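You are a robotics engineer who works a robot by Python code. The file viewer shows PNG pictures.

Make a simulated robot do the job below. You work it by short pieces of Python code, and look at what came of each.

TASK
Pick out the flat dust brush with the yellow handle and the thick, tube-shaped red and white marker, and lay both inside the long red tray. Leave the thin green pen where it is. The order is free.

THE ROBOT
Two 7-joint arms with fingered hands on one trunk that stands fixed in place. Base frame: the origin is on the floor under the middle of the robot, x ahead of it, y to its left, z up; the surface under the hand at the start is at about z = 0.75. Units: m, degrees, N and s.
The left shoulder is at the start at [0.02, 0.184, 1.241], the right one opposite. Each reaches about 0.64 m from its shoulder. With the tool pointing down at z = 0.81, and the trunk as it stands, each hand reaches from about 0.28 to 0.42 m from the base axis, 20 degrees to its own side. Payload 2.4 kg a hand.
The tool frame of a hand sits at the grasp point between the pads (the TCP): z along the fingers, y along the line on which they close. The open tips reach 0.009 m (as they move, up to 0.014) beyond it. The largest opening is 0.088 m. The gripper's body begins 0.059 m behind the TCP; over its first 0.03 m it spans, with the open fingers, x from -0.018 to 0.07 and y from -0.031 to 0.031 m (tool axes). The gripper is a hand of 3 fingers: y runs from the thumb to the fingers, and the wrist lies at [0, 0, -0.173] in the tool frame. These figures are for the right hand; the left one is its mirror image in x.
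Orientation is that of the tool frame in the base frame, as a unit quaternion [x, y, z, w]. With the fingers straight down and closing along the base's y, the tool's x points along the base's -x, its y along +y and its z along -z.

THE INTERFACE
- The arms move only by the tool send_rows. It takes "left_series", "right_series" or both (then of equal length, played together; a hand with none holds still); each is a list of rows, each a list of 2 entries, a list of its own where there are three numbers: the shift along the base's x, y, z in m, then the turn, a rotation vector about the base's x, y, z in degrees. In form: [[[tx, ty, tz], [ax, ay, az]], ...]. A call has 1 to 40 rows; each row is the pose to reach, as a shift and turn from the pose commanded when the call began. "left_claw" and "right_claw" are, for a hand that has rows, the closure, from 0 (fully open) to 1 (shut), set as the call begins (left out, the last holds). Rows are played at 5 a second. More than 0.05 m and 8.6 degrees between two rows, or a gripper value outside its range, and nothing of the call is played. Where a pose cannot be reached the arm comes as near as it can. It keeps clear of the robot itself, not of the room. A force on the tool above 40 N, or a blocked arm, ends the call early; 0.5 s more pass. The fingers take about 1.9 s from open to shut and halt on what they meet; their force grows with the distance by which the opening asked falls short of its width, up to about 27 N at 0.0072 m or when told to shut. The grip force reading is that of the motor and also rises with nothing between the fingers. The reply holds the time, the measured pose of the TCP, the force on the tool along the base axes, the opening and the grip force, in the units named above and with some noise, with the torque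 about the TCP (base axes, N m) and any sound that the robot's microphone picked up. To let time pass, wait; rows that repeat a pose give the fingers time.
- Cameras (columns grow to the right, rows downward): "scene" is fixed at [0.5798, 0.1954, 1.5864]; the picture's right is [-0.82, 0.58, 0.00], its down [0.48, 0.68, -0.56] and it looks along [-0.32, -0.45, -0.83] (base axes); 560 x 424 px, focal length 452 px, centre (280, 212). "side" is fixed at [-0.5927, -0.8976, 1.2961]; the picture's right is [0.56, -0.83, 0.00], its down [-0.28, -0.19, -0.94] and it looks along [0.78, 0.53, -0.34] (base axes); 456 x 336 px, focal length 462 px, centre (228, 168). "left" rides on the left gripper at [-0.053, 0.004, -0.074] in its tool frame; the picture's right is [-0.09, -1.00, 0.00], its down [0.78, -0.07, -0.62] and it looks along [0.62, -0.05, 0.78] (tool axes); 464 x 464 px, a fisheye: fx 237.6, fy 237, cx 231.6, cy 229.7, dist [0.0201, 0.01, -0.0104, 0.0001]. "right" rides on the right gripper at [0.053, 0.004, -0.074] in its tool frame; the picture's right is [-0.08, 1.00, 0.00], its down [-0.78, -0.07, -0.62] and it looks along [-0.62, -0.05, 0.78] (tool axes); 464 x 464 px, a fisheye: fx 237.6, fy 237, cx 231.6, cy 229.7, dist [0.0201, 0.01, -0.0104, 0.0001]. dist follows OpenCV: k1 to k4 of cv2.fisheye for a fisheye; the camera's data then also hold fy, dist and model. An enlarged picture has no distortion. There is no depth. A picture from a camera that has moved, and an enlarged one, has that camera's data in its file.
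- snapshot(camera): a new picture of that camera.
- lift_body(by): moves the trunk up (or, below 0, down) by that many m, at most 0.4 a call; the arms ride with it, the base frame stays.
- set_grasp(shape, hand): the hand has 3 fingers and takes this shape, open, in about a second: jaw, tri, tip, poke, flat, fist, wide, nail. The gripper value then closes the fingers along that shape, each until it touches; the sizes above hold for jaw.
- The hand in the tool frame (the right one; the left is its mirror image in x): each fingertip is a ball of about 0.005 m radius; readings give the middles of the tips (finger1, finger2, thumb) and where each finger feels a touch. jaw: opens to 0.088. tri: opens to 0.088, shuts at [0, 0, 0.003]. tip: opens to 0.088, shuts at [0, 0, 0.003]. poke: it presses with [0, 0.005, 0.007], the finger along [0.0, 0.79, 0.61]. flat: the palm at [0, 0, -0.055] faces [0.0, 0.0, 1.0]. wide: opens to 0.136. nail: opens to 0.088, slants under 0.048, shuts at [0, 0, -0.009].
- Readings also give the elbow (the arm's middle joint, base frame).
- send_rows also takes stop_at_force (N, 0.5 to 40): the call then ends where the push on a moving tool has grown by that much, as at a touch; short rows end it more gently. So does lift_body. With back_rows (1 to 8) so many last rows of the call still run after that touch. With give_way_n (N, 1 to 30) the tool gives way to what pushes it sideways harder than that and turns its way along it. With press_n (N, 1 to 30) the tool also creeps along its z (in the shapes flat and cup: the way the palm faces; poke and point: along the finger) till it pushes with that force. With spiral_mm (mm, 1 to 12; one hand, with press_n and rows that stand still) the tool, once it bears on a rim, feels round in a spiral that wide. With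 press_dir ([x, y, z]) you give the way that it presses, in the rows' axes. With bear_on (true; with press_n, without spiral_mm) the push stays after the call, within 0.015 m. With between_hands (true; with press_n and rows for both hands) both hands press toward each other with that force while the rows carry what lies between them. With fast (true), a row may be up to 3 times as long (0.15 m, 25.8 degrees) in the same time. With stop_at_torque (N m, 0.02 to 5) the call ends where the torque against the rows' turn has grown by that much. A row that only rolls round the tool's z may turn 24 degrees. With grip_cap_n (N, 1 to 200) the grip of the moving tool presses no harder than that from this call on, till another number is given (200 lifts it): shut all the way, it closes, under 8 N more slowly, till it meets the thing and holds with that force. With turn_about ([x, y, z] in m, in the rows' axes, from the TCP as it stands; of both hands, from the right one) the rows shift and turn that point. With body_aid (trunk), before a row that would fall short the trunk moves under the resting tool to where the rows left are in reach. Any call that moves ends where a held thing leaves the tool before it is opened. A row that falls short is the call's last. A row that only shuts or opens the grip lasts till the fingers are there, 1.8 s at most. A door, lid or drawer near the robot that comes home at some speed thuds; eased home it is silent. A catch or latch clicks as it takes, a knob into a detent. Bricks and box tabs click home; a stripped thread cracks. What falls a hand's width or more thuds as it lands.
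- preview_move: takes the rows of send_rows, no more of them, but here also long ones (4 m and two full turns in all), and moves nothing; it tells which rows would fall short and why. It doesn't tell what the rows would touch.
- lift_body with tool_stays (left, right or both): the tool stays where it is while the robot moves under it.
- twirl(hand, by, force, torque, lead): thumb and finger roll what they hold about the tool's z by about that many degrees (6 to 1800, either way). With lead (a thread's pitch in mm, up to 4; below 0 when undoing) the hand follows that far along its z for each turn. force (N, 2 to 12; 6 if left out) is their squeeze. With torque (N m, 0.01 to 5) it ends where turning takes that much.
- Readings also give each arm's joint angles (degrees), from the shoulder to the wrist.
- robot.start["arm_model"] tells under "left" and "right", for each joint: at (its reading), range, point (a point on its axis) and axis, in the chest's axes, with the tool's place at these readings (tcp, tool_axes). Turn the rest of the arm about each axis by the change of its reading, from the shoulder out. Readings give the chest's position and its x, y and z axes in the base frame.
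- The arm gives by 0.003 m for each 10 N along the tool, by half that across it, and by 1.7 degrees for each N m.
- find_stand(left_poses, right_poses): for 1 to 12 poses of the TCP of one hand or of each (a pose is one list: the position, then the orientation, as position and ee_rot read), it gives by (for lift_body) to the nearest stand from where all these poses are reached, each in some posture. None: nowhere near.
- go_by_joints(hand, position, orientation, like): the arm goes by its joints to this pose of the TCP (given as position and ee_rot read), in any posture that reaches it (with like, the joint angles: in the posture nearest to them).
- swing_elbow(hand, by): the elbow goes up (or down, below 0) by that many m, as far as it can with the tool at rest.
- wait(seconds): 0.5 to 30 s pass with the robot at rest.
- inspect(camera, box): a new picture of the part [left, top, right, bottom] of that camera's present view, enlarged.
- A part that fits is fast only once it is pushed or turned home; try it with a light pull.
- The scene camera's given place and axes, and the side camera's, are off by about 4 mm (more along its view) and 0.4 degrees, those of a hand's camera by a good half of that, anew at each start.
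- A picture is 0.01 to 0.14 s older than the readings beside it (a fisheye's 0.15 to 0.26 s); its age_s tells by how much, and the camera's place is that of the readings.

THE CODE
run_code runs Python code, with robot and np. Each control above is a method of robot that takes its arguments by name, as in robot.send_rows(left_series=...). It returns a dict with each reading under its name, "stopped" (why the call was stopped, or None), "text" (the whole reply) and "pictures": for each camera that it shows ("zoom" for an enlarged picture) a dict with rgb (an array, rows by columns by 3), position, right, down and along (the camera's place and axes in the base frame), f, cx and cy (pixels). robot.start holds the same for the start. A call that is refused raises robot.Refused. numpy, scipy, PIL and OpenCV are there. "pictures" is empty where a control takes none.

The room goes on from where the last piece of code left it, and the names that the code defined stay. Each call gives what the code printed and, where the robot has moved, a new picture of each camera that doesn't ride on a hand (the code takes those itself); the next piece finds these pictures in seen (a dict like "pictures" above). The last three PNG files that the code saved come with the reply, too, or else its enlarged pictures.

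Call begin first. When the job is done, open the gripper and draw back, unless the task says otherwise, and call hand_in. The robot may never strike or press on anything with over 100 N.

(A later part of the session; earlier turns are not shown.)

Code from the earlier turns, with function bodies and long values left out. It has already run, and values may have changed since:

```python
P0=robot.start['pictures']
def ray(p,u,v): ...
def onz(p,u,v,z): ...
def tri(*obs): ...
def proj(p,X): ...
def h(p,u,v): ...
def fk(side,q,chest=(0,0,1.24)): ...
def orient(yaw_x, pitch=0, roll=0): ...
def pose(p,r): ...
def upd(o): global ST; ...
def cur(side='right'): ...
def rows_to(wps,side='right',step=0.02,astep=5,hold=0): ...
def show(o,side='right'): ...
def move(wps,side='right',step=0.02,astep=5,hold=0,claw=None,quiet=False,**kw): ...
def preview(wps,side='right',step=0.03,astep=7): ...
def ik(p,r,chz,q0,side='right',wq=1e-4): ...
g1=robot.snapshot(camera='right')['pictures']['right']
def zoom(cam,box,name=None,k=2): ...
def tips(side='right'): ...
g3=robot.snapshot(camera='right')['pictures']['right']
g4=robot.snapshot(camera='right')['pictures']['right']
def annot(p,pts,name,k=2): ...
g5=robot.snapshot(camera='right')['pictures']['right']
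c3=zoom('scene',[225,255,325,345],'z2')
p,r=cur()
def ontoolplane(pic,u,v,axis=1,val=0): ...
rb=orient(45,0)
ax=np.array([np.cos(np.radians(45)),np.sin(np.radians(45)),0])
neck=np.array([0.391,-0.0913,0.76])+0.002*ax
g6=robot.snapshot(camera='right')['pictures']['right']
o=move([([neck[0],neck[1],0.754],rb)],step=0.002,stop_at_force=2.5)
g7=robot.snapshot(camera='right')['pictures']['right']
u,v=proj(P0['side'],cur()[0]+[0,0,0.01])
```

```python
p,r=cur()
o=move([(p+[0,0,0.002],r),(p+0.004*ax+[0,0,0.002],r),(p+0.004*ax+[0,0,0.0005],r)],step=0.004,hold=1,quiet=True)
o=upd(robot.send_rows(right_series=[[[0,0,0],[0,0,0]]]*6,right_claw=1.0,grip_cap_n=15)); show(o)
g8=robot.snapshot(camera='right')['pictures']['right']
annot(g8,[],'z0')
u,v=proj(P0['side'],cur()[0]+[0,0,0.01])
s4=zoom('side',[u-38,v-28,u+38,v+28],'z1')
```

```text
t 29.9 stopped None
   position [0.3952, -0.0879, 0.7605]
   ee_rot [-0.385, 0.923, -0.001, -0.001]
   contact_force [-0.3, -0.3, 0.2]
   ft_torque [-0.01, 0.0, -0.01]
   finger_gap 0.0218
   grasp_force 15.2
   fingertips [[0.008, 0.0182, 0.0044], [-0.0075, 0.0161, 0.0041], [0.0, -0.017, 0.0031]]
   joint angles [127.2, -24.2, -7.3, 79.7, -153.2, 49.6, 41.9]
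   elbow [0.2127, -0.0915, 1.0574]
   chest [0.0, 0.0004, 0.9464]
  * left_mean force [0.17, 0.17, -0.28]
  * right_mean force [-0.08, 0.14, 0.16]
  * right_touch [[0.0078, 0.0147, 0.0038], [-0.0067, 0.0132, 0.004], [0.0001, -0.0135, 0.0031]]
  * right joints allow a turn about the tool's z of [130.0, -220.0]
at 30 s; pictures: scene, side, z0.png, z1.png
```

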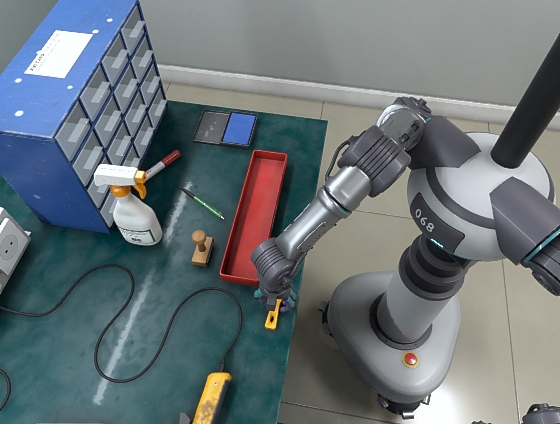

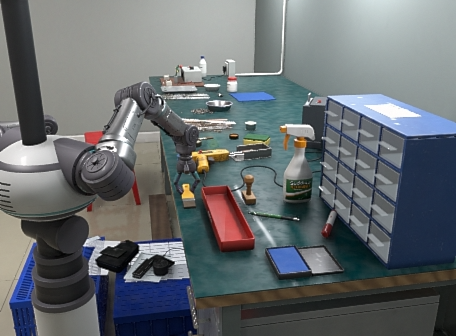

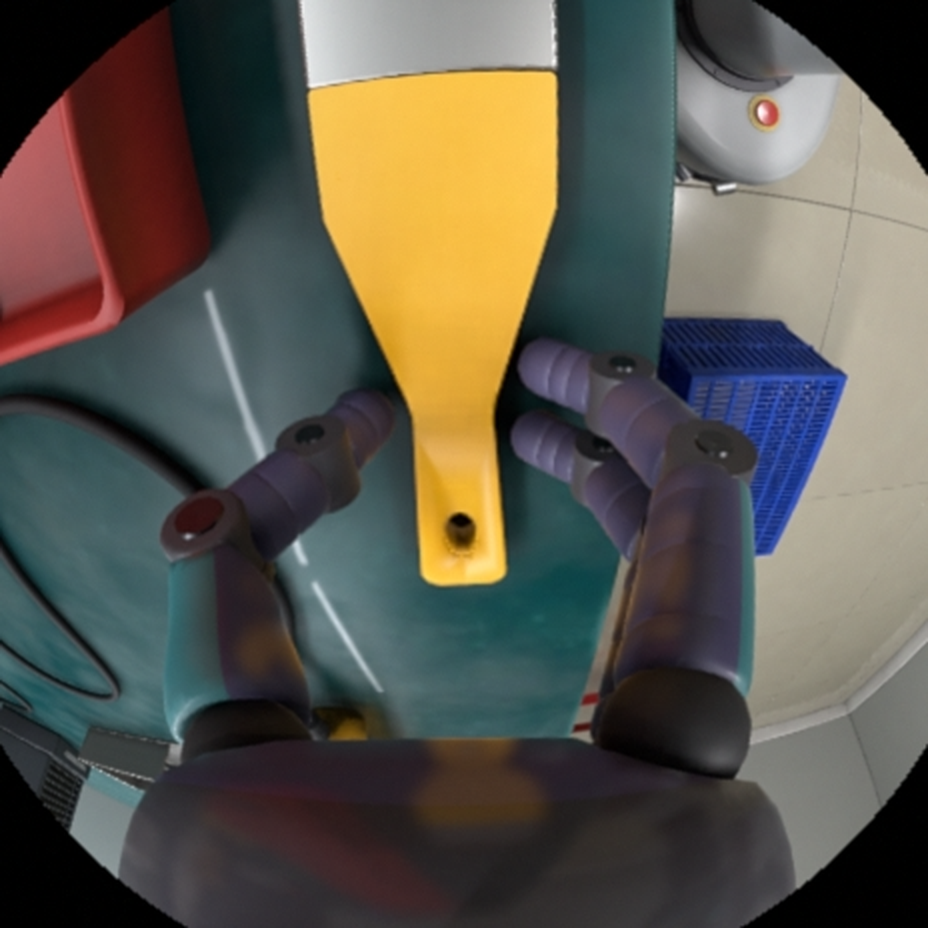

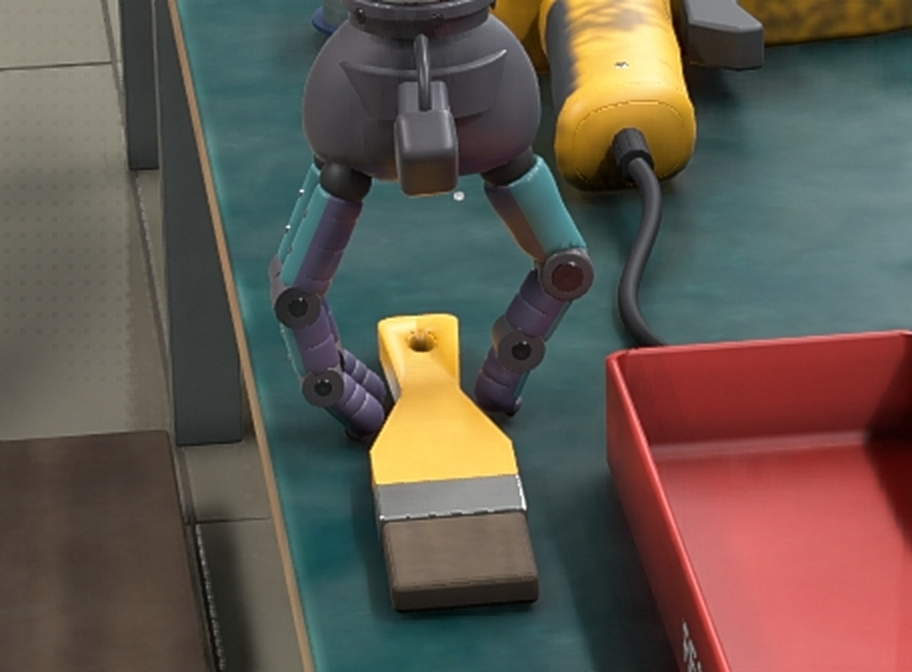

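```python
p,r=cur()
o=move([(p+[0,0,0.015],r)],step=0.004,hold=3)
g9=robot.snapshot(camera='right')['pictures']['right']
annot(g9,[],'z0')
u,v=proj(P0['side'],cur()[0]+[0,0,0.0])
s4=zoom('side',[u-38,v-28,u+38,v+28],'z1')
```

```text
t 31.4 stopped None
   position [0.3935, -0.0877, 0.7746]
   ee_rot [-0.385, 0.923, -0.001, 0.0]
   contact_force [0.9, -0.3, -0.5]
   ft_torque [0.01, -0.01, -0.01]
   finger_gap 0.0223
   grasp_force 15.0
   fingertips [[0.008, 0.0182, 0.0044], [-0.0075, 0.0161, 0.0041], [0.0, -0.017, 0.0031]]
   joint angles [129.5, -24.3, -7.4, 79.8, -153.1, 51.8, 41.8]
   elbow [0.2067, -0.0895, 1.0677]
   chest [0.0, 0.0003, 0.9464]
  * left_mean force [0.01, -0.12, 0.15]
  * right_mean force [-0.12, 0.03, -0.26]
  * right_touch [[0.0083, 0.0147, 0.0048], [-0.0073, 0.0135, 0.0037], [-0.0005, -0.0144, 0.0035]]
  * right joints allow a turn about the tool's z of [130.0, -220.0]
at 31 s; pictures: scene, side, z0.png, z1.png
```

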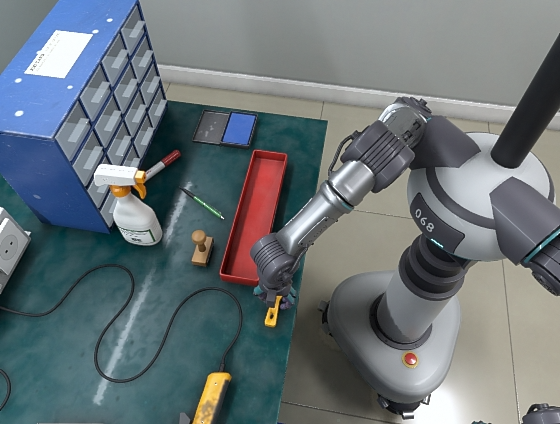

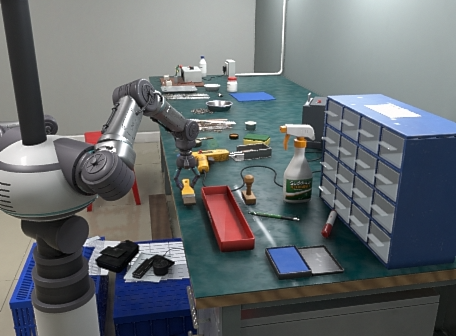

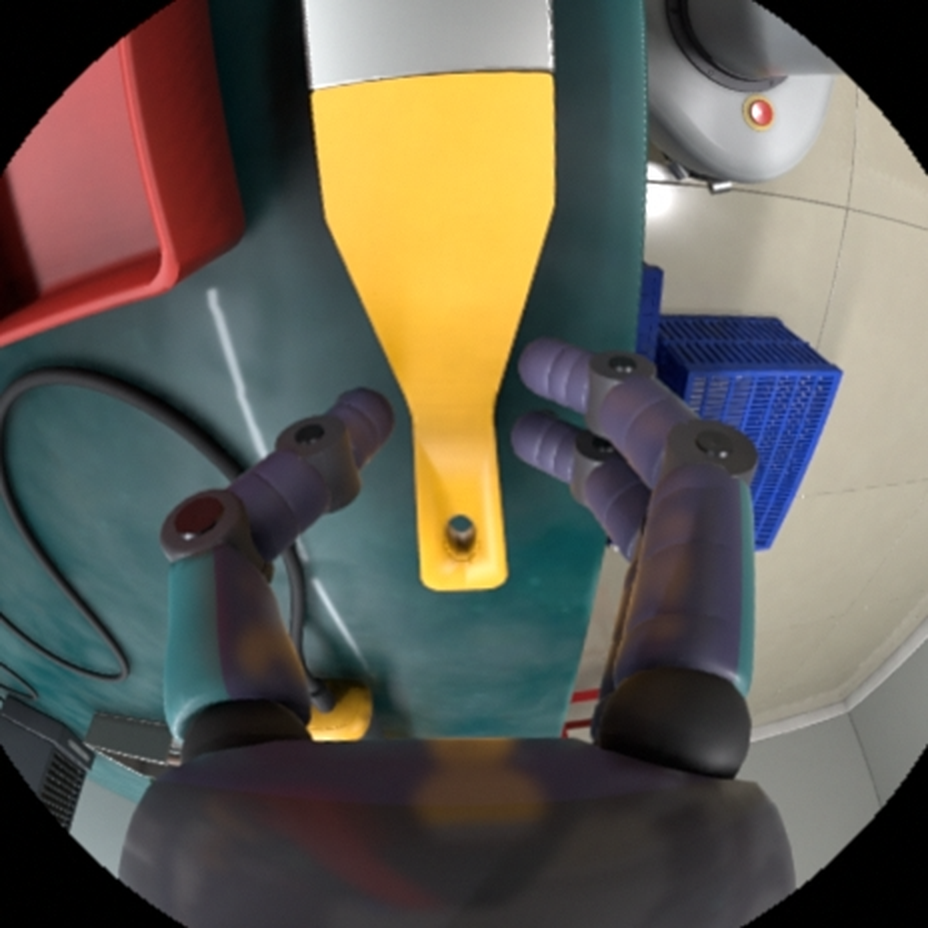

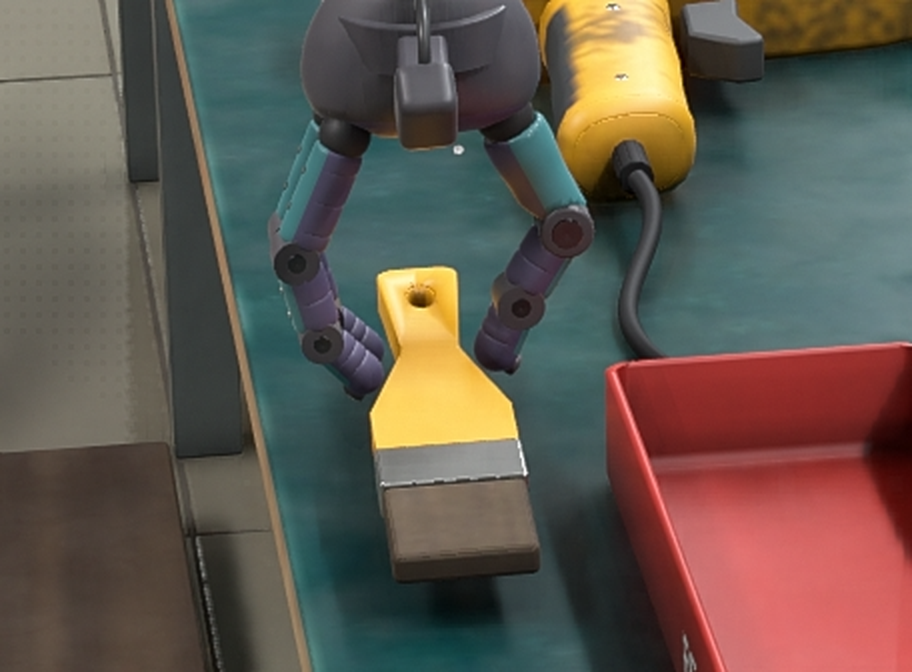

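```python
p,r=cur()
rt=orient(44.5,0)
w=[([p[0],p[1],0.82],r),([0.36,-0.225,0.825],rt)]
preview(w+[([0.277,-0.312,0.82],rt),([0.277,-0.312,0.763],rt)])
o=move(w,step=0.012,hold=2)
g10=robot.snapshot(camera='right')['pictures']['right']
annot(g10,[],'z0')
```

```text
every row is in reach
right fingertips at the last pose, as now bent (base frame): [[0.26, -0.305, 0.76], [0.273, -0.295, 0.76], [0.29, -0.324, 0.761]]
t 35.1 stopped None
   position [0.3615, -0.2241, 0.8242]
   ee_rot [-0.377, 0.926, 0.002, -0.001]
   contact_force [0.3, 0.4, -0.1]
   ft_torque [-0.02, 0.03, -0.01]
   finger_gap 0.0223
   grasp_force 15.2
   fingertips [[0.008, 0.0182, 0.0044], [-0.0075, 0.0161, 0.0041], [0.0, -0.017, 0.0031]]
   joint angles [141.1, -9.7, -19.7, 95.3, -154.7, 52.3, 19.6]
   elbow [0.1846, -0.1532, 1.1142]
   chest [0.0, 0.0003, 0.9466]
  * left_mean force [0.13, 0.21, -0.53]
  * right_mean force [0.15, -0.49, -0.1]
  * right_touch [[0.0078, 0.0154, 0.004], [-0.0066, 0.0131, 0.004], [0.0, -0.0133, 0.0032]]
  * right joints allow a turn about the tool's z of [160.0, -190.0]
at 35 s; pictures: scene, side, z0.png
```

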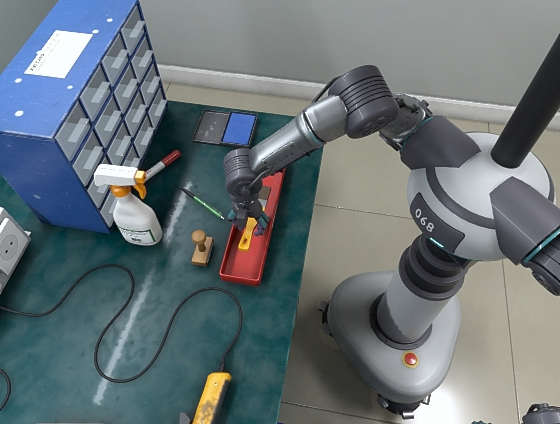

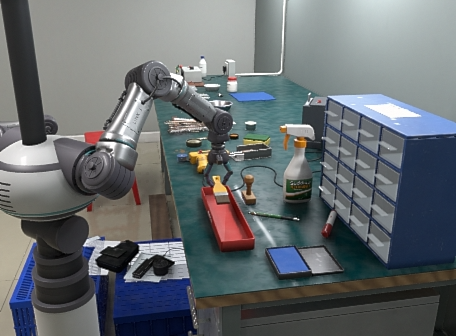

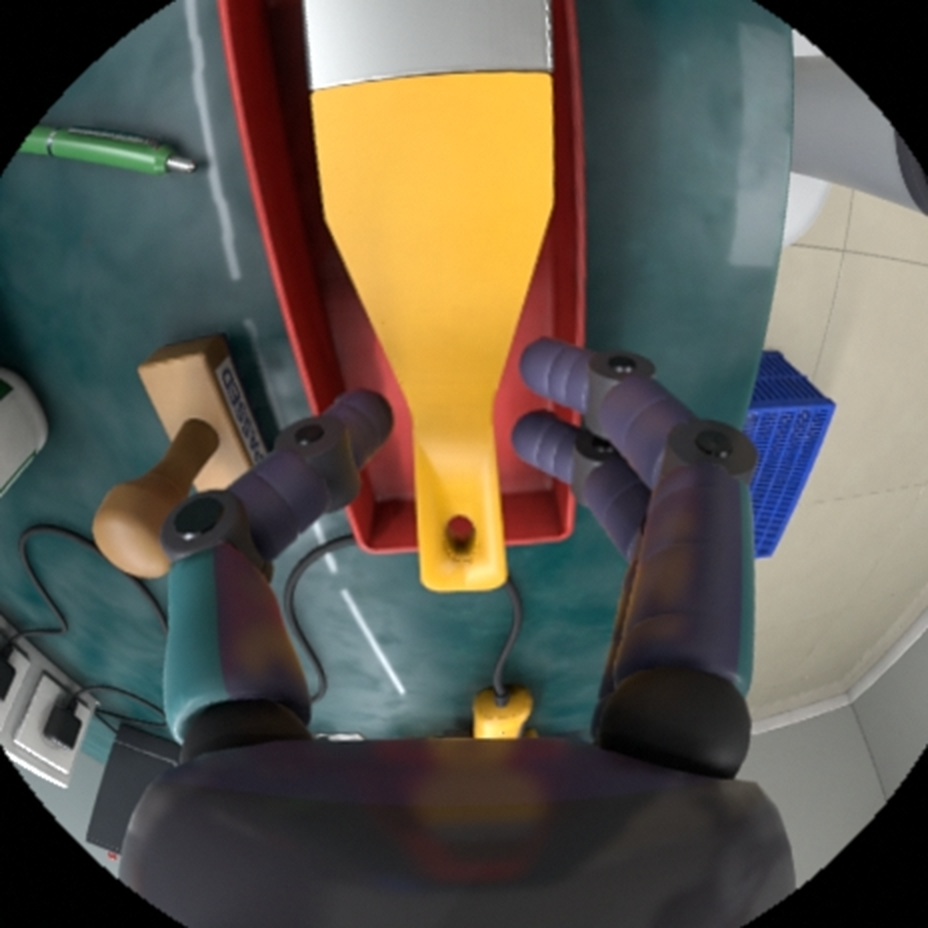

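```python
A=np.array([np.cos(np.radians(44.5)),np.sin(np.radians(44.5)),0]); N=np.array([A[1],-A[0],0]); C=np.array([0.305,-0.283,0])
def sn(X): return np.array([(X-C)@A,(X-C)@N,X[2]])
def tray(s,n,z): return C+s*A+n*N+[0,0,z]
for u,v in [(218,10),(250,170),(300,375),(352,530),(577,10),(585,200),(586,320),(575,510),(390,554),(540,543)]: print((u,v),sn(onz(g10,u/2,v/2,0.781)))
for X in [(0.1593,-0.3685,0.781),(0.2156,-0.4223,0.781),(0.449,-0.1936,0.78),(0.3938,-0.1367,0.78)]: print(sn(np.array(X)))
o=move([(tray(-0.035,0,0.81),rt)],step=0.012,hold=2)
g11=robot.snapshot(camera='right')['pictures']['right']
annot(g11,[],'z0')
s5=zoom('side',[190,170,300,255],'z1')
c5=zoom('scene',[205,135,325,235],'z2')
```

```text
(218, 10) [-0.0181  0.0462  0.781 ]
(250, 170) [0.0265 0.0449 0.781 ]
(300, 375) [0.0867 0.0455 0.781 ]
(352, 530) [0.1528 0.0451 0.781 ]
(577, 10) [-0.0036 -0.0365  0.781 ]
(585, 200) [ 0.0445 -0.0365  0.781 ]
(586, 320) [ 0.0774 -0.0372  0.781 ]
(575, 510) [ 0.1498 -0.0377  0.781 ]
(390, 554) [0.1675 0.0333 0.781 ]
(540, 543) [ 0.1664 -0.0253  0.781 ]
[-0.1638 -0.0411  0.781 ]
[-0.1614  0.0367  0.781 ]
[0.1654 0.0372 0.78  ]
[ 0.1659 -0.0421  0.78  ]
t 37.6 stopped None
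   position [0.2793, -0.308, 0.8121]
   ee_rot [-0.376, 0.926, -0.001, 0.002]
   contact_force [-0.3, -0.2, -0.3]
   ft_torque [0.01, -0.03, 0.01]
   finger_gap 0.0223
   grasp_force 15.2
   fingertips [[0.008, 0.0182, 0.0044], [-0.0075, 0.0161, 0.0041], [0.0, -0.017, 0.0031]]
   joint angles [145.5, -5.0, -35.9, 116.0, -144.6, 42.6, -10.4]
   elbow [0.1725, -0.1796, 1.1329]
   chest [0.0, 0.0003, 0.9462]
  * left_mean force [-0.31, 0.09, 0.07]
  * right_mean force [-0.13, -0.33, 0.06]
  * right_touch [[0.0077, 0.0147, 0.0051], [-0.007, 0.0129, 0.0038], [-0.0007, -0.0143, 0.0035]]
  * right joints allow a turn about the tool's z of [200.0, -170.0]
at 38 s; pictures: scene, side, z0.png, z1.png, z2.png
```

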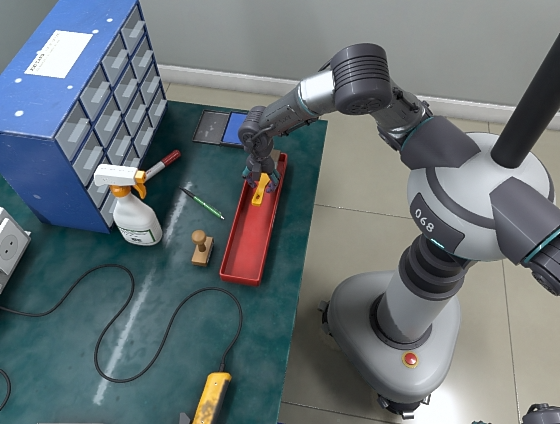

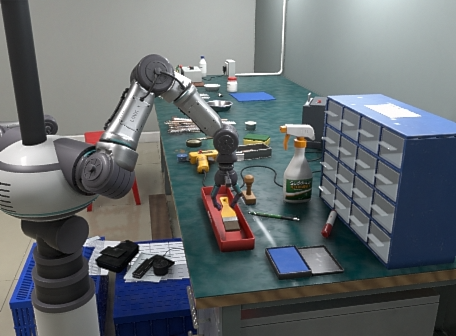

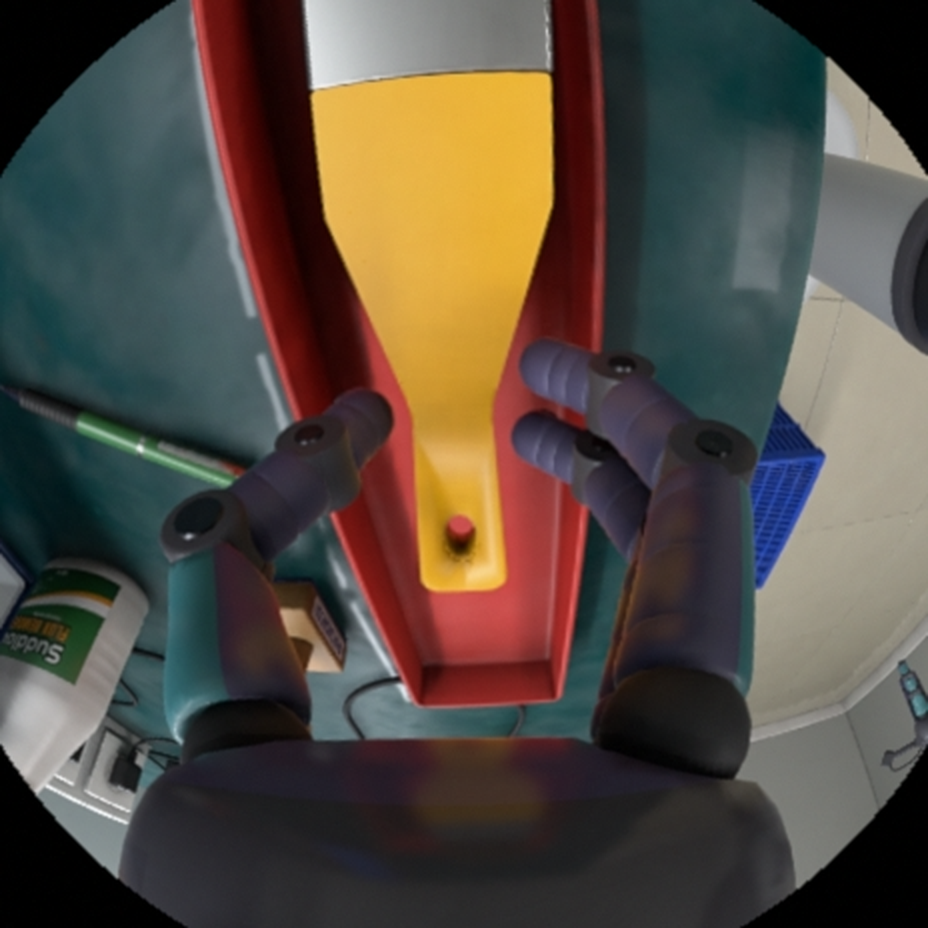

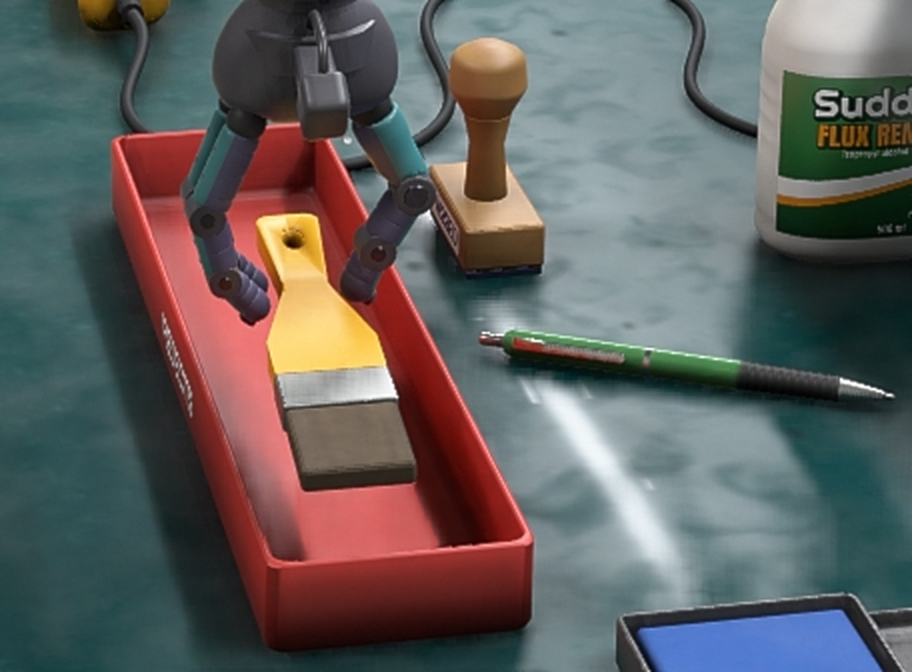

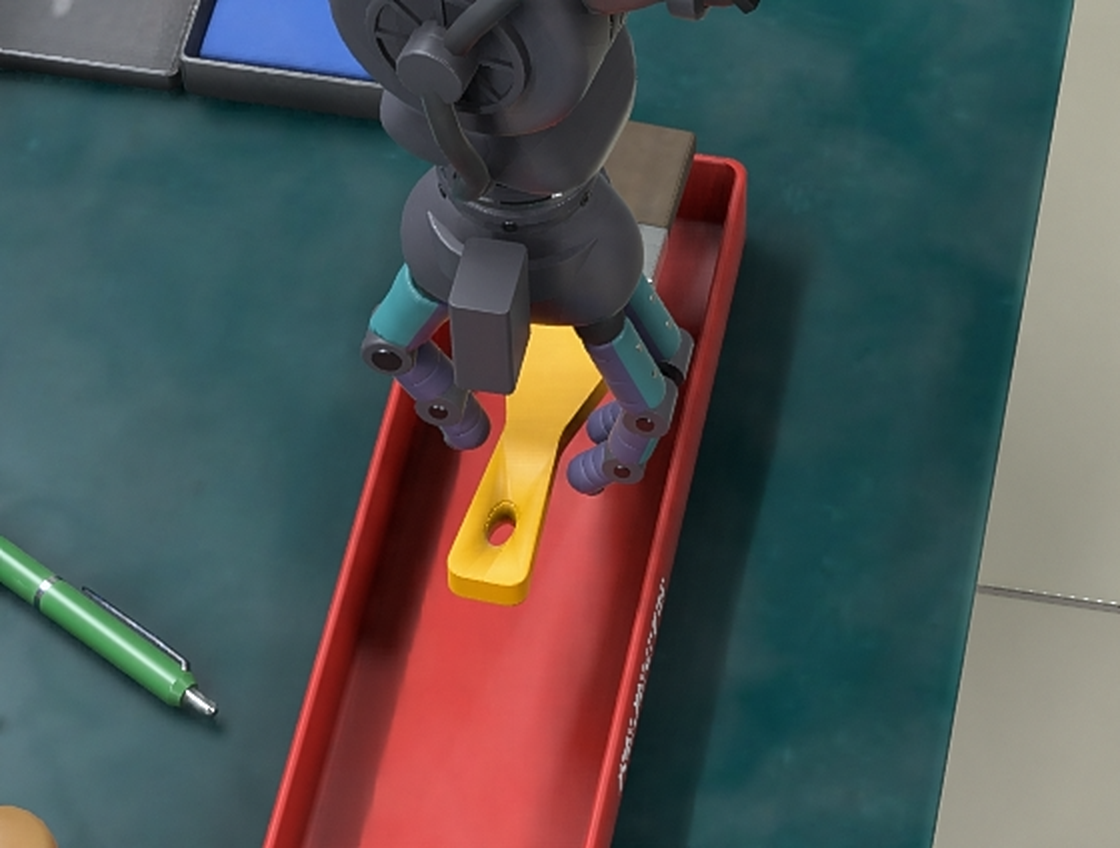

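```python
print('bristle',sn(tri(h(c5,694,132),h(s5,297,475))[0]),'tray corner',sn(tri(h(c5,742,163),h(s5,270,561))[0]))
for u,v in [(191,10),(222,200),(285,400),(335,540),(598,10),(606,200),(604,320),(585,540)]: print((u,v),sn(onz(g11,u/2,v/2,0.781)))
print('tcp',sn(cur()[0]))
o=move([(tray(-0.035,0.004,0.79),rt)],step=0.006,hold=1,stop_at_force=2)
print('tcp',sn(cur()[0]))
s5=zoom('side',[190,180,290,255],'z1')
c5=zoom('scene',[205,135,325,235],'z2')
```

```text
bristle [-0.1507 -0.0291  0.8044] tray corner [-0.1609 -0.0398  0.7829]
(191, 10) [-0.1313  0.0468  0.781 ]
(222, 200) [-0.0846  0.0478  0.781 ]
(285, 400) [-0.0302  0.0465  0.781 ]
(335, 540) [0.0253 0.0471 0.781 ]
(598, 10) [-0.1159 -0.0359  0.781 ]
(606, 200) [-0.0738 -0.0362  0.781 ]
(604, 320) [-0.0451 -0.0365  0.781 ]
(585, 540) [ 0.0326 -0.0369  0.781 ]
tcp [-0.0359 -0.0002  0.8121]
t 39.1 stopped None
   position [0.2836, -0.311, 0.7886]
   ee_rot [-0.379, 0.925, 0.0, 0.001]
   contact_force [-0.4, 0.3, 0.0]
   ft_torque [0.01, -0.02, 0.02]
   finger_gap 0.0223
   grasp_force 14.8
   fingertips [[0.008, 0.0182, 0.0044], [-0.0075, 0.0161, 0.0041], [0.0, -0.017, 0.0031]]
   joint angles [141.7, -2.4, -34.3, 114.9, -143.0, 38.8, -12.0]
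   elbow [0.1858, -0.188, 1.1212]
   chest [0.0, 0.0003, 0.9462]
  * right_touch [[0.0075, 0.015, 0.0033], [-0.0069, 0.0132, 0.0031], [-0.0002, -0.0136, 0.0034]]
  * right joints allow a turn about the tool's z of [200.0, -170.0]
tcp [-0.0349  0.005   0.7886]
at 39 s; pictures: scene, side, z1.png, z2.png
```

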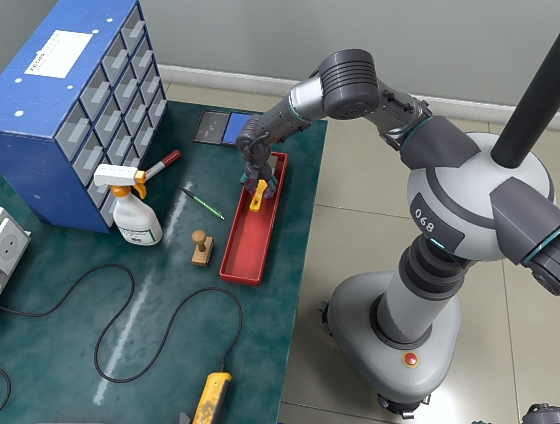

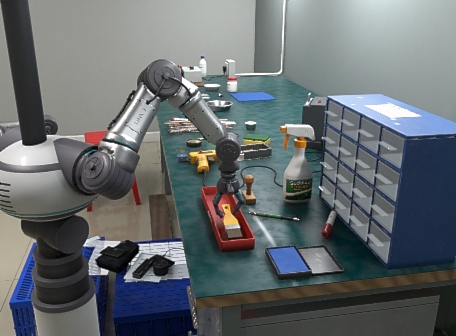

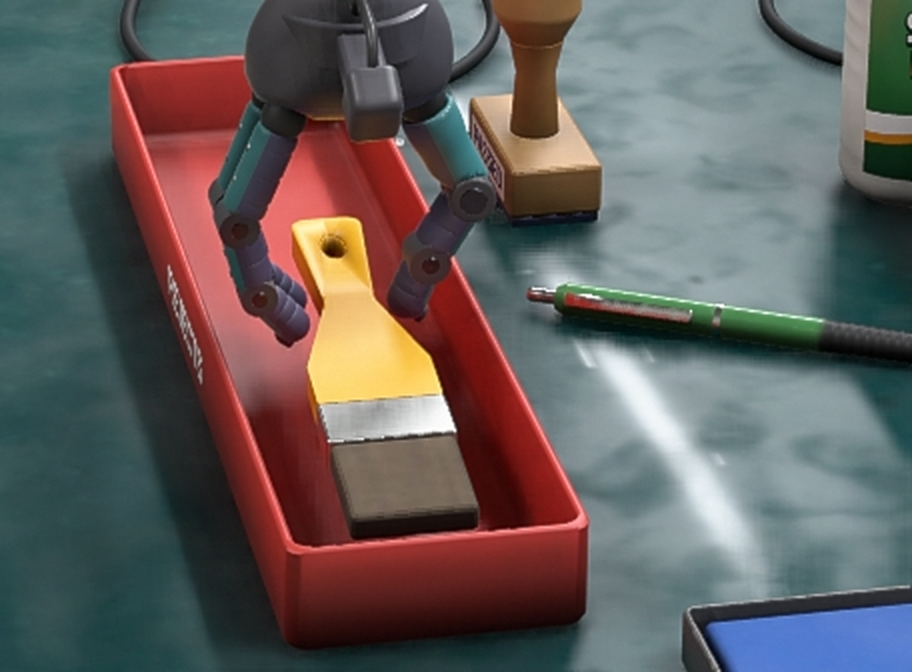

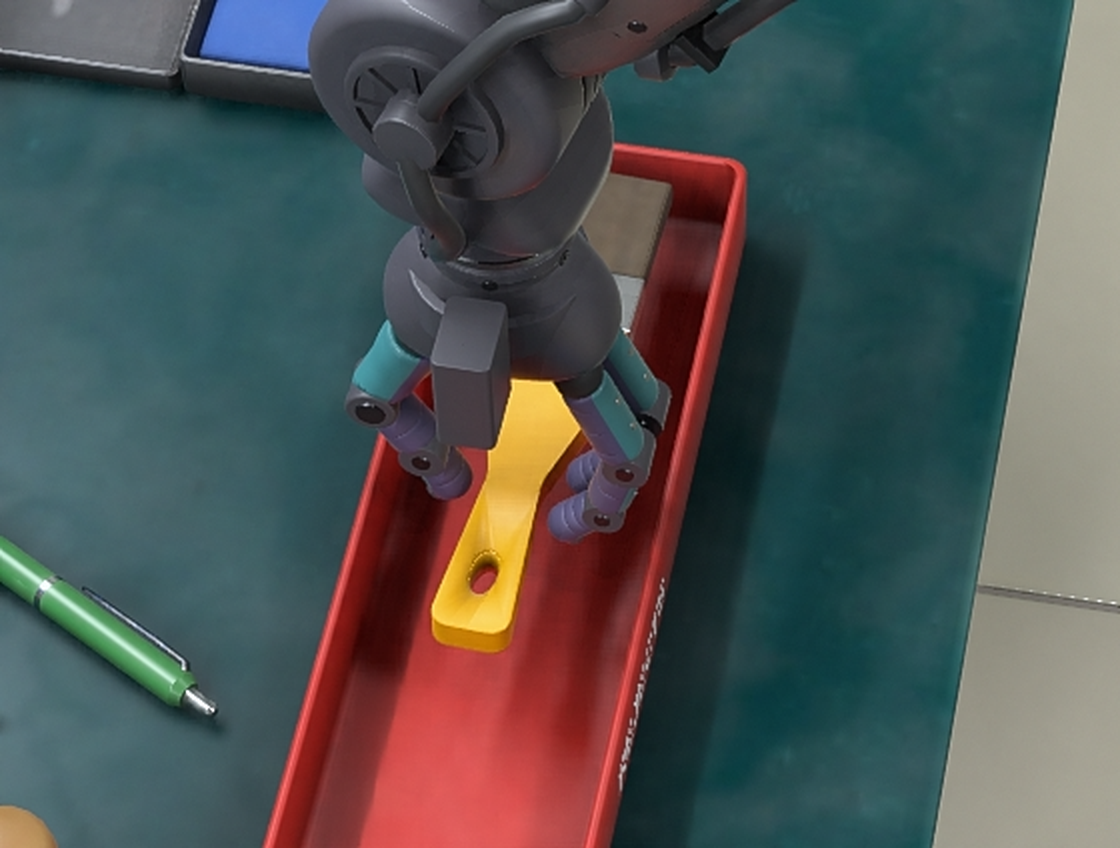

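```python
o=move([(tray(-0.035,0.0045,0.762),rt)],step=0.002,hold=1,stop_at_force=2)
print('tcp',sn(cur()[0]))
s5=zoom('side',[190,180,290,255],'z1')
g12=robot.snapshot(camera='right')['pictures']['right']
annot(g12,[],'z0')
```

```text
t 42.7 stopped stopped in row 15 (right hand): the force on the tool changed by as much as was asked; the commanded pose now lies on the row's line, as far along as the tool got
   position [0.2833, -0.3105, 0.7631]
   ee_rot [-0.38, 0.925, 0.001, -0.002]
   contact_force [-0.3, -0.2, 1.0]
   ft_torque [-0.04, -0.02, 0.03]
   finger_gap 0.0215
   grasp_force 14.5
   fingertips [[0.0077, 0.0172, 0.0038], [-0.0081, 0.0147, 0.0037], [-0.0001, -0.0183, 0.0034]]
   joint angles [137.7, 0.0, -32.1, 114.9, -140.8, 34.1, -13.7]
   elbow [0.1954, -0.1977, 1.107]
   chest [-0.0001, 0.0003, 0.9462]
  * right_touch [[0.008, 0.0134, 0.0041], [-0.0066, 0.0119, 0.0026], [0.0003, -0.0154, 0.0034]]
  * right joints allow a turn about the tool's z of [210.0, -170.0]
  * stopped in row 15 (right hand) the force on the tool changed by as much as was asked; the commanded pose now lies on the row's line, as far along as the tool got
tcp [-0.0348  0.0044  0.7631]
at 43 s; pictures: scene, side, z1.png, z0.png
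```

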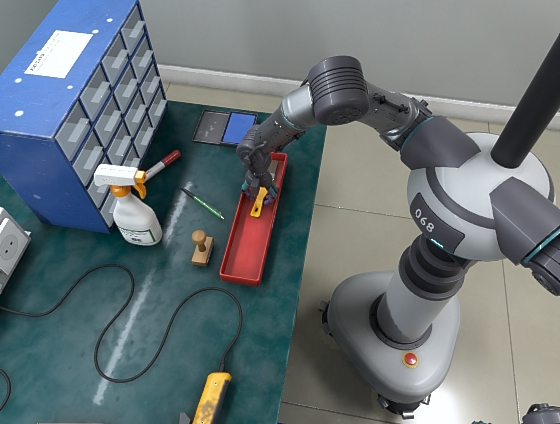

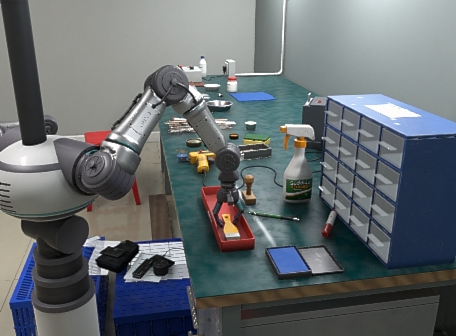

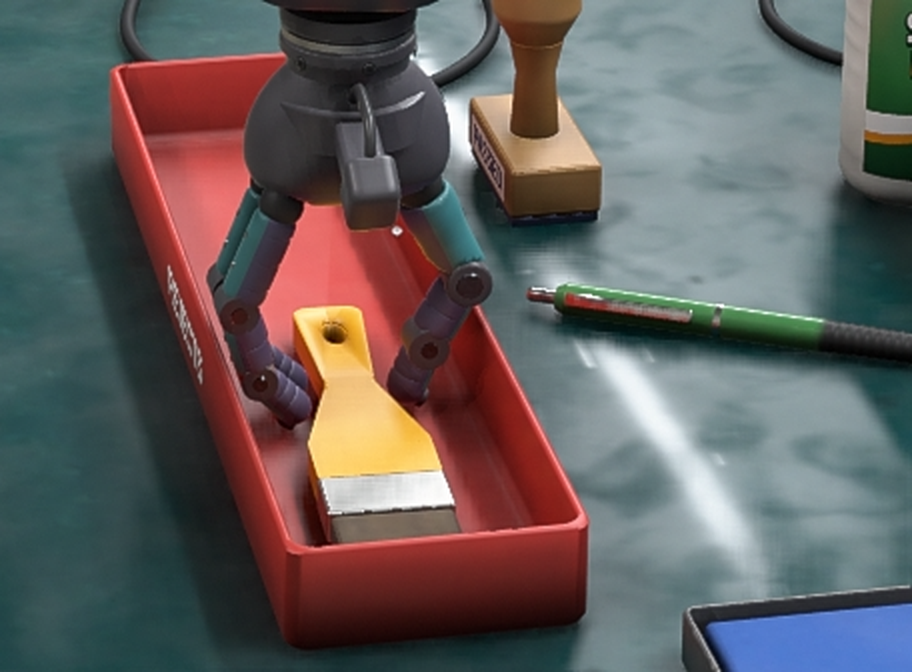

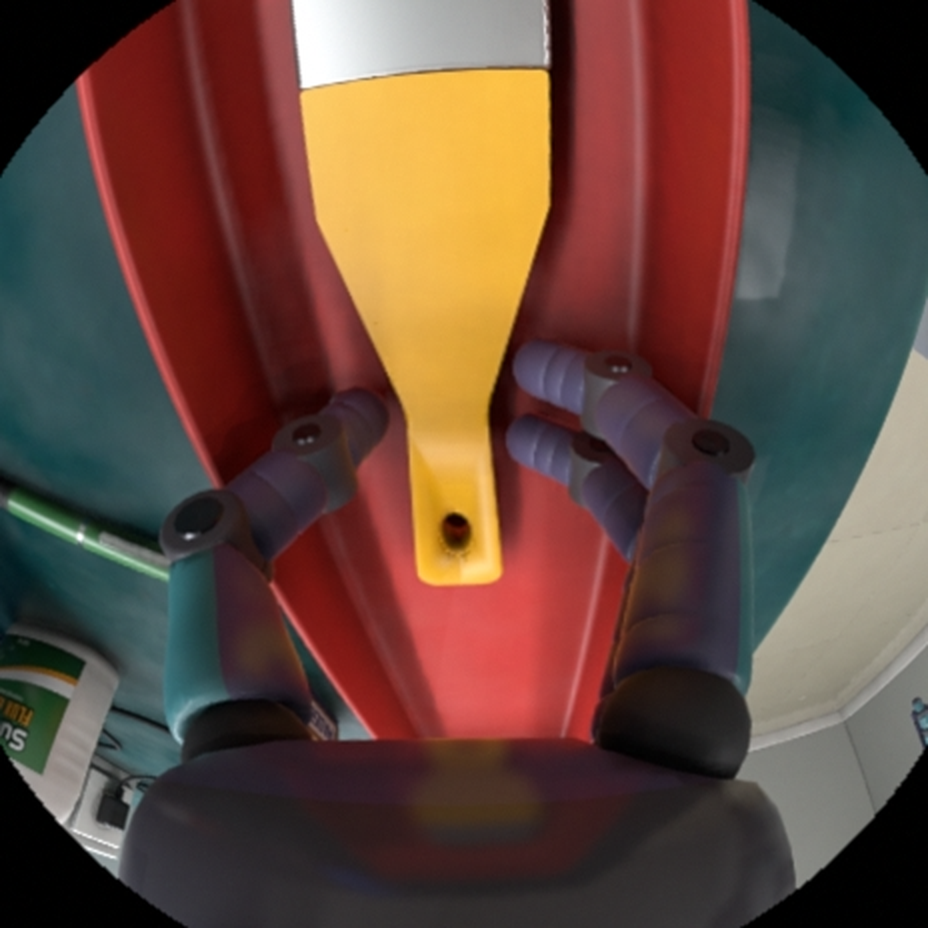

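```python
o=upd(robot.send_rows(right_series=[[[0,0,0.0005],[0,0,0]]]*5,right_claw=0.64)); show(o)
p,r=cur()
o=move([(p+[0,0,0.02],r)],step=0.003,stop_at_force=4)
g12=robot.snapshot(camera='right')['pictures']['right']
annot(g12,[],'z0')
```

```text
t 44.7 stopped None
   position [0.2849, -0.3116, 0.7642]
   ee_rot [-0.38, 0.925, 0.001, -0.002]
   contact_force [0.3, -1.0, 1.3]
   ft_torque [-0.04, 0.01, -0.01]
   finger_gap 0.0305
   grasp_force 0.1
   fingertips [[0.0083, 0.0209, 0.0034], [-0.008, 0.0199, 0.0032], [-0.0006, -0.0218, 0.0033]]
   joint angles [137.8, 0.0, -32.2, 114.7, -140.8, 34.3, -13.7]
   elbow [0.1949, -0.1962, 1.1112]
   chest [0.0, 0.0002, 0.9462]
  * left_mean force [0.24, -0.21, -0.16]
  * right_mean force [0.75, -0.76, 0.8]
  * right_touch [[0.0078, 0.0376, -0.0163], None, [0.0003, -0.0374, -0.0155]]
  * right joints allow a turn about the tool's z of [210.0, -170.0]
t 46.5 stopped None
   position [0.2834, -0.3102, 0.7839]
   ee_rot [-0.38, 0.925, 0.001, -0.002]
   contact_force [0.7, -0.9, 0.6]
   ft_torque [0.0, -0.01, -0.01]
   finger_gap 0.0311
   grasp_force 0.0
   fingertips [[0.0081, 0.0209, 0.003], [-0.0078, 0.0208, 0.0029], [-0.0006, -0.0218, 0.0033]]
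   joint angles [140.5, -2.4, -34.3, 114.8, -142.1, 38.4, -12.7]
   elbow [0.1913, -0.1877, 1.1188]
   chest [-0.0001, 0.0003, 0.9462]
  * right joints allow a turn about the tool's z of [210.0, -170.0]
at 47 s; pictures: scene, side, z0.png
```

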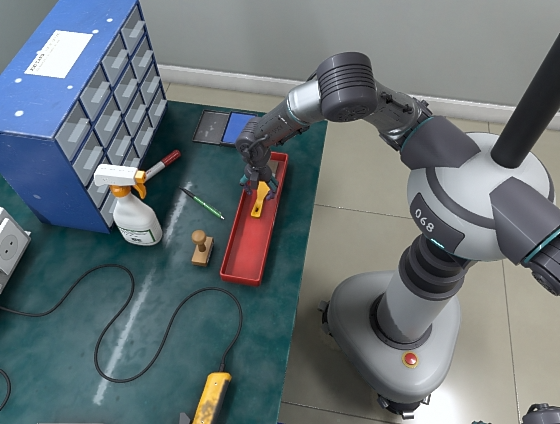

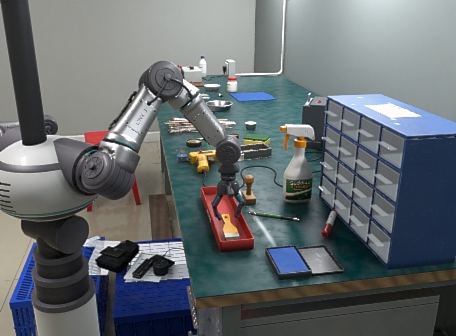

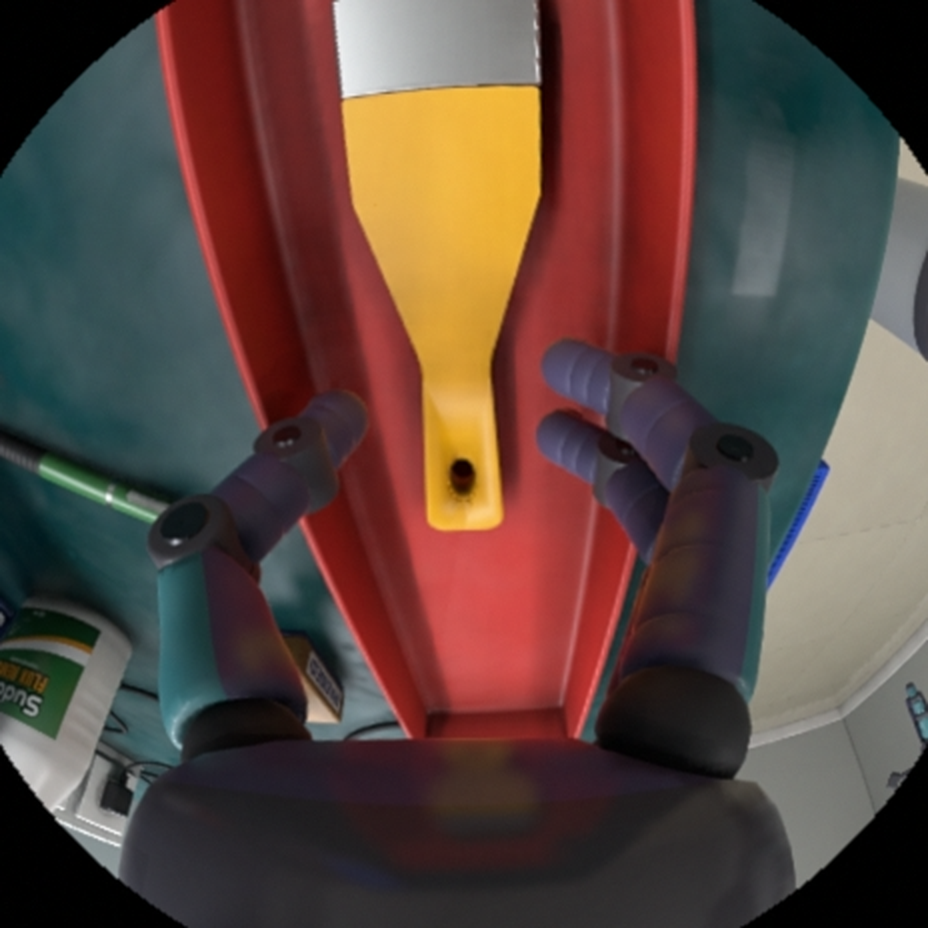

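```python
p,r=cur()
G=np.array([0.398,-0.531,0.762])
for pitch,roll in [(25,8),(28,8),(30,6),(30,8),(27,10)]:
    rr=orient(13,pitch,roll); q,err,pp=ik(G,rr,0.946,np.array([100,30,-50,45,-100,55,-5.])); print(pitch,roll,q.round(0),round(err,4),pp[3],pp[5])
rm=orient(13,28,8); zt=rm.as_matrix()[:,2]
w=[([p[0],p[1],0.84],r),([0.30,-0.43,0.86],orient(25,15,4)),(G-0.11*zt,rm)]
preview(w+[(G,rm)])
o=move(w,step=0.02,hold=2,claw=0.6)
m1=robot.snapshot(camera='right')['pictures']['right']
annot(m1,[G],'z0')
```

```text
25 8 [  98.   37.  -54.   31. -104.   63.    5.] 0.0 [ 0.1985 -0.3451  0.9548] [ 0.3219 -0.5262  0.9173]
28 8 [  99.   37.  -52.   35. -102.   62.    1.] 0.0 [ 0.1989 -0.3442  0.96  ] [ 0.3141 -0.5286  0.9133]
30 6 [  98.   39.  -51.   31. -102.   64.    2.] 0.0 [ 0.1925 -0.3515  0.9539] [ 0.3103 -0.5352  0.911 ]
30 8 [ 101.   37.  -51.   38. -101.   61.   -3.] 0.0 [ 0.1985 -0.3444  0.9627] [ 0.3091 -0.5301  0.9104]
27 10 [ 101.   35.  -53.   40. -102.   59.   -2.] 0.0 [ 0.2044 -0.3372  0.9661] [ 0.3155 -0.5226  0.9138]
every row is in reach
right fingertips at the last pose, as now bent (base frame): [[0.387, -0.514, 0.753], [0.401, -0.509, 0.76], [0.404, -0.553, 0.763]]
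t 50.2 stopped None
   position [0.3445, -0.5287, 0.8584]
   ee_rot [-0.125, 0.96, -0.042, 0.247]
   contact_force [0.9, 0.7, -0.3]
   ft_torque [0.02, 0.01, 0.02]
   finger_gap 0.0346
   grasp_force 0.1
   fingertips [[0.0078, 0.0227, 0.0032], [-0.0065, 0.0217, 0.0028], [-0.0006, -0.0241, 0.0025]]
   joint angles [136.2, 34.9, -51.0, 60.8, -132.1, 57.5, -3.2]
   elbow [0.1595, -0.3388, 1.0701]
   chest [-0.0001, 0.0002, 0.9465]
  * left_mean force [-0.2, -0.11, -0.01]
  * right_mean force [0.28, -0.43, -0.14]
  * right joints allow a turn about the tool's z of [180.0, -180.0]
at 50 s; pictures: scene, side, z0.png
```

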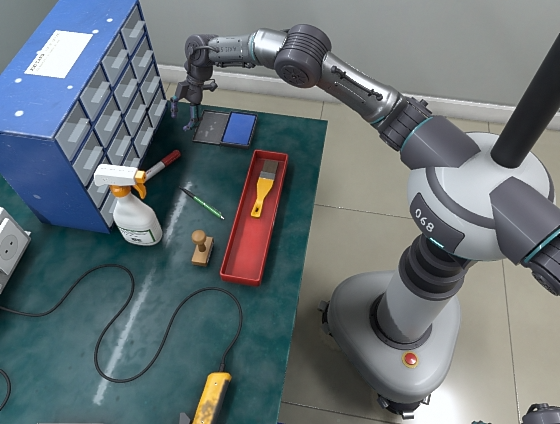

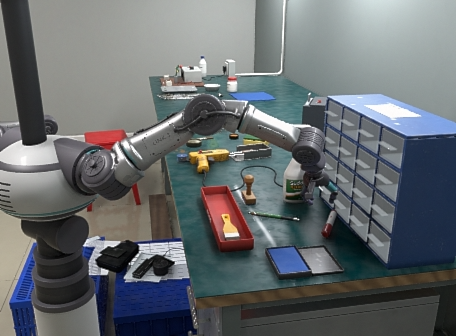

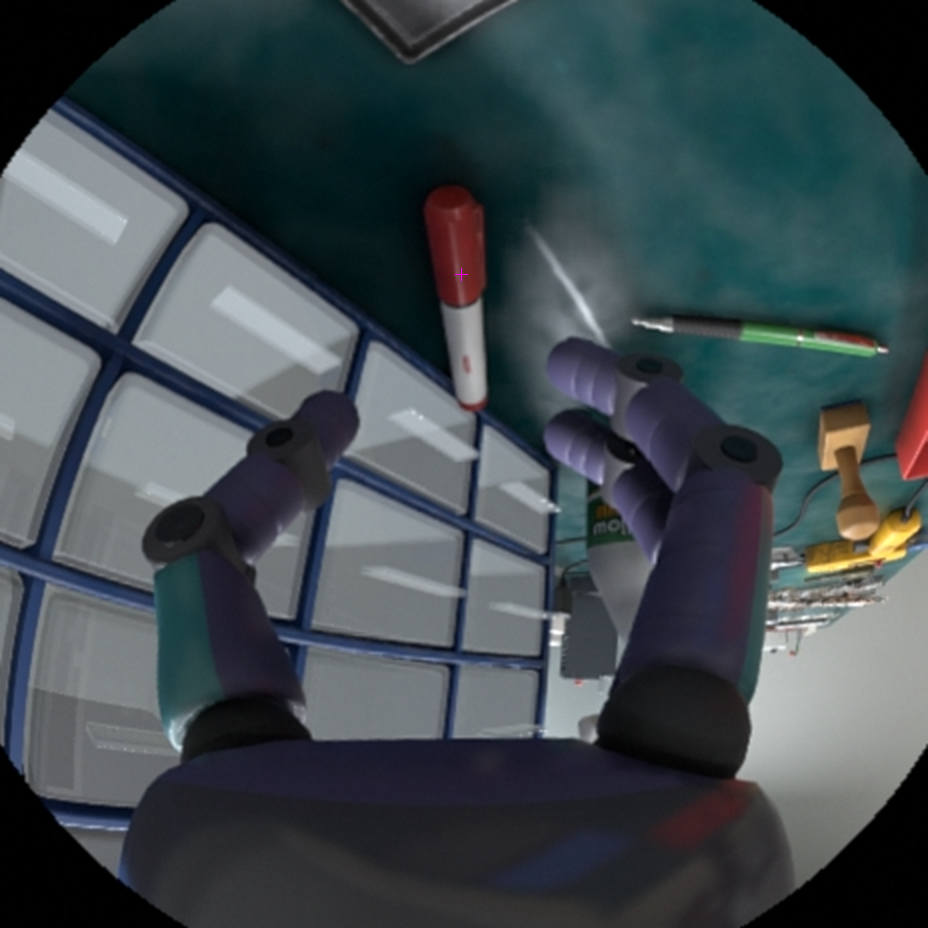

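```python
m2=zoom('right',[160,75,300,215],'z0')
s6=zoom('side',[270,150,400,250],'z1')
c6=zoom('scene',[130,50,250,190],'z2')
for k,(u,v) in {'capend':(451,203),'joint L':(440,296),'joint R':(484,293),'tail':(473,403)}.items(): print(k,onz(m1,u/2,v/2,0.7595))
for u,v in [(60,98),(205,200),(365,325),(556,462)]: X=onz(m1,u/2,v/2,0.75); print('cab',X, X[:2]@[-0.715,0.699])
print('lid corner',onz(m1,410/2,62/2,0.758))
```

```text
capend [ 0.3659 -0.5396  0.7595]
joint L [ 0.4157 -0.5378  0.7595]
joint R [ 0.4091 -0.52    0.7595]
tail [ 0.5022 -0.5089  0.7595]
cab [ 0.3248 -0.6966  0.75  ] -0.7191146999385146
cab [ 0.3823 -0.6412  0.75  ] -0.7215341736634284
cab [ 0.4566 -0.5733  0.75  ] -0.7272051243454676
cab [ 0.5873 -0.4294  0.75  ] -0.7200666479887844
lid corner [ 0.3163 -0.558   0.758 ]
at 50 s; pictures: z0.png, z1.png, z2.png
```

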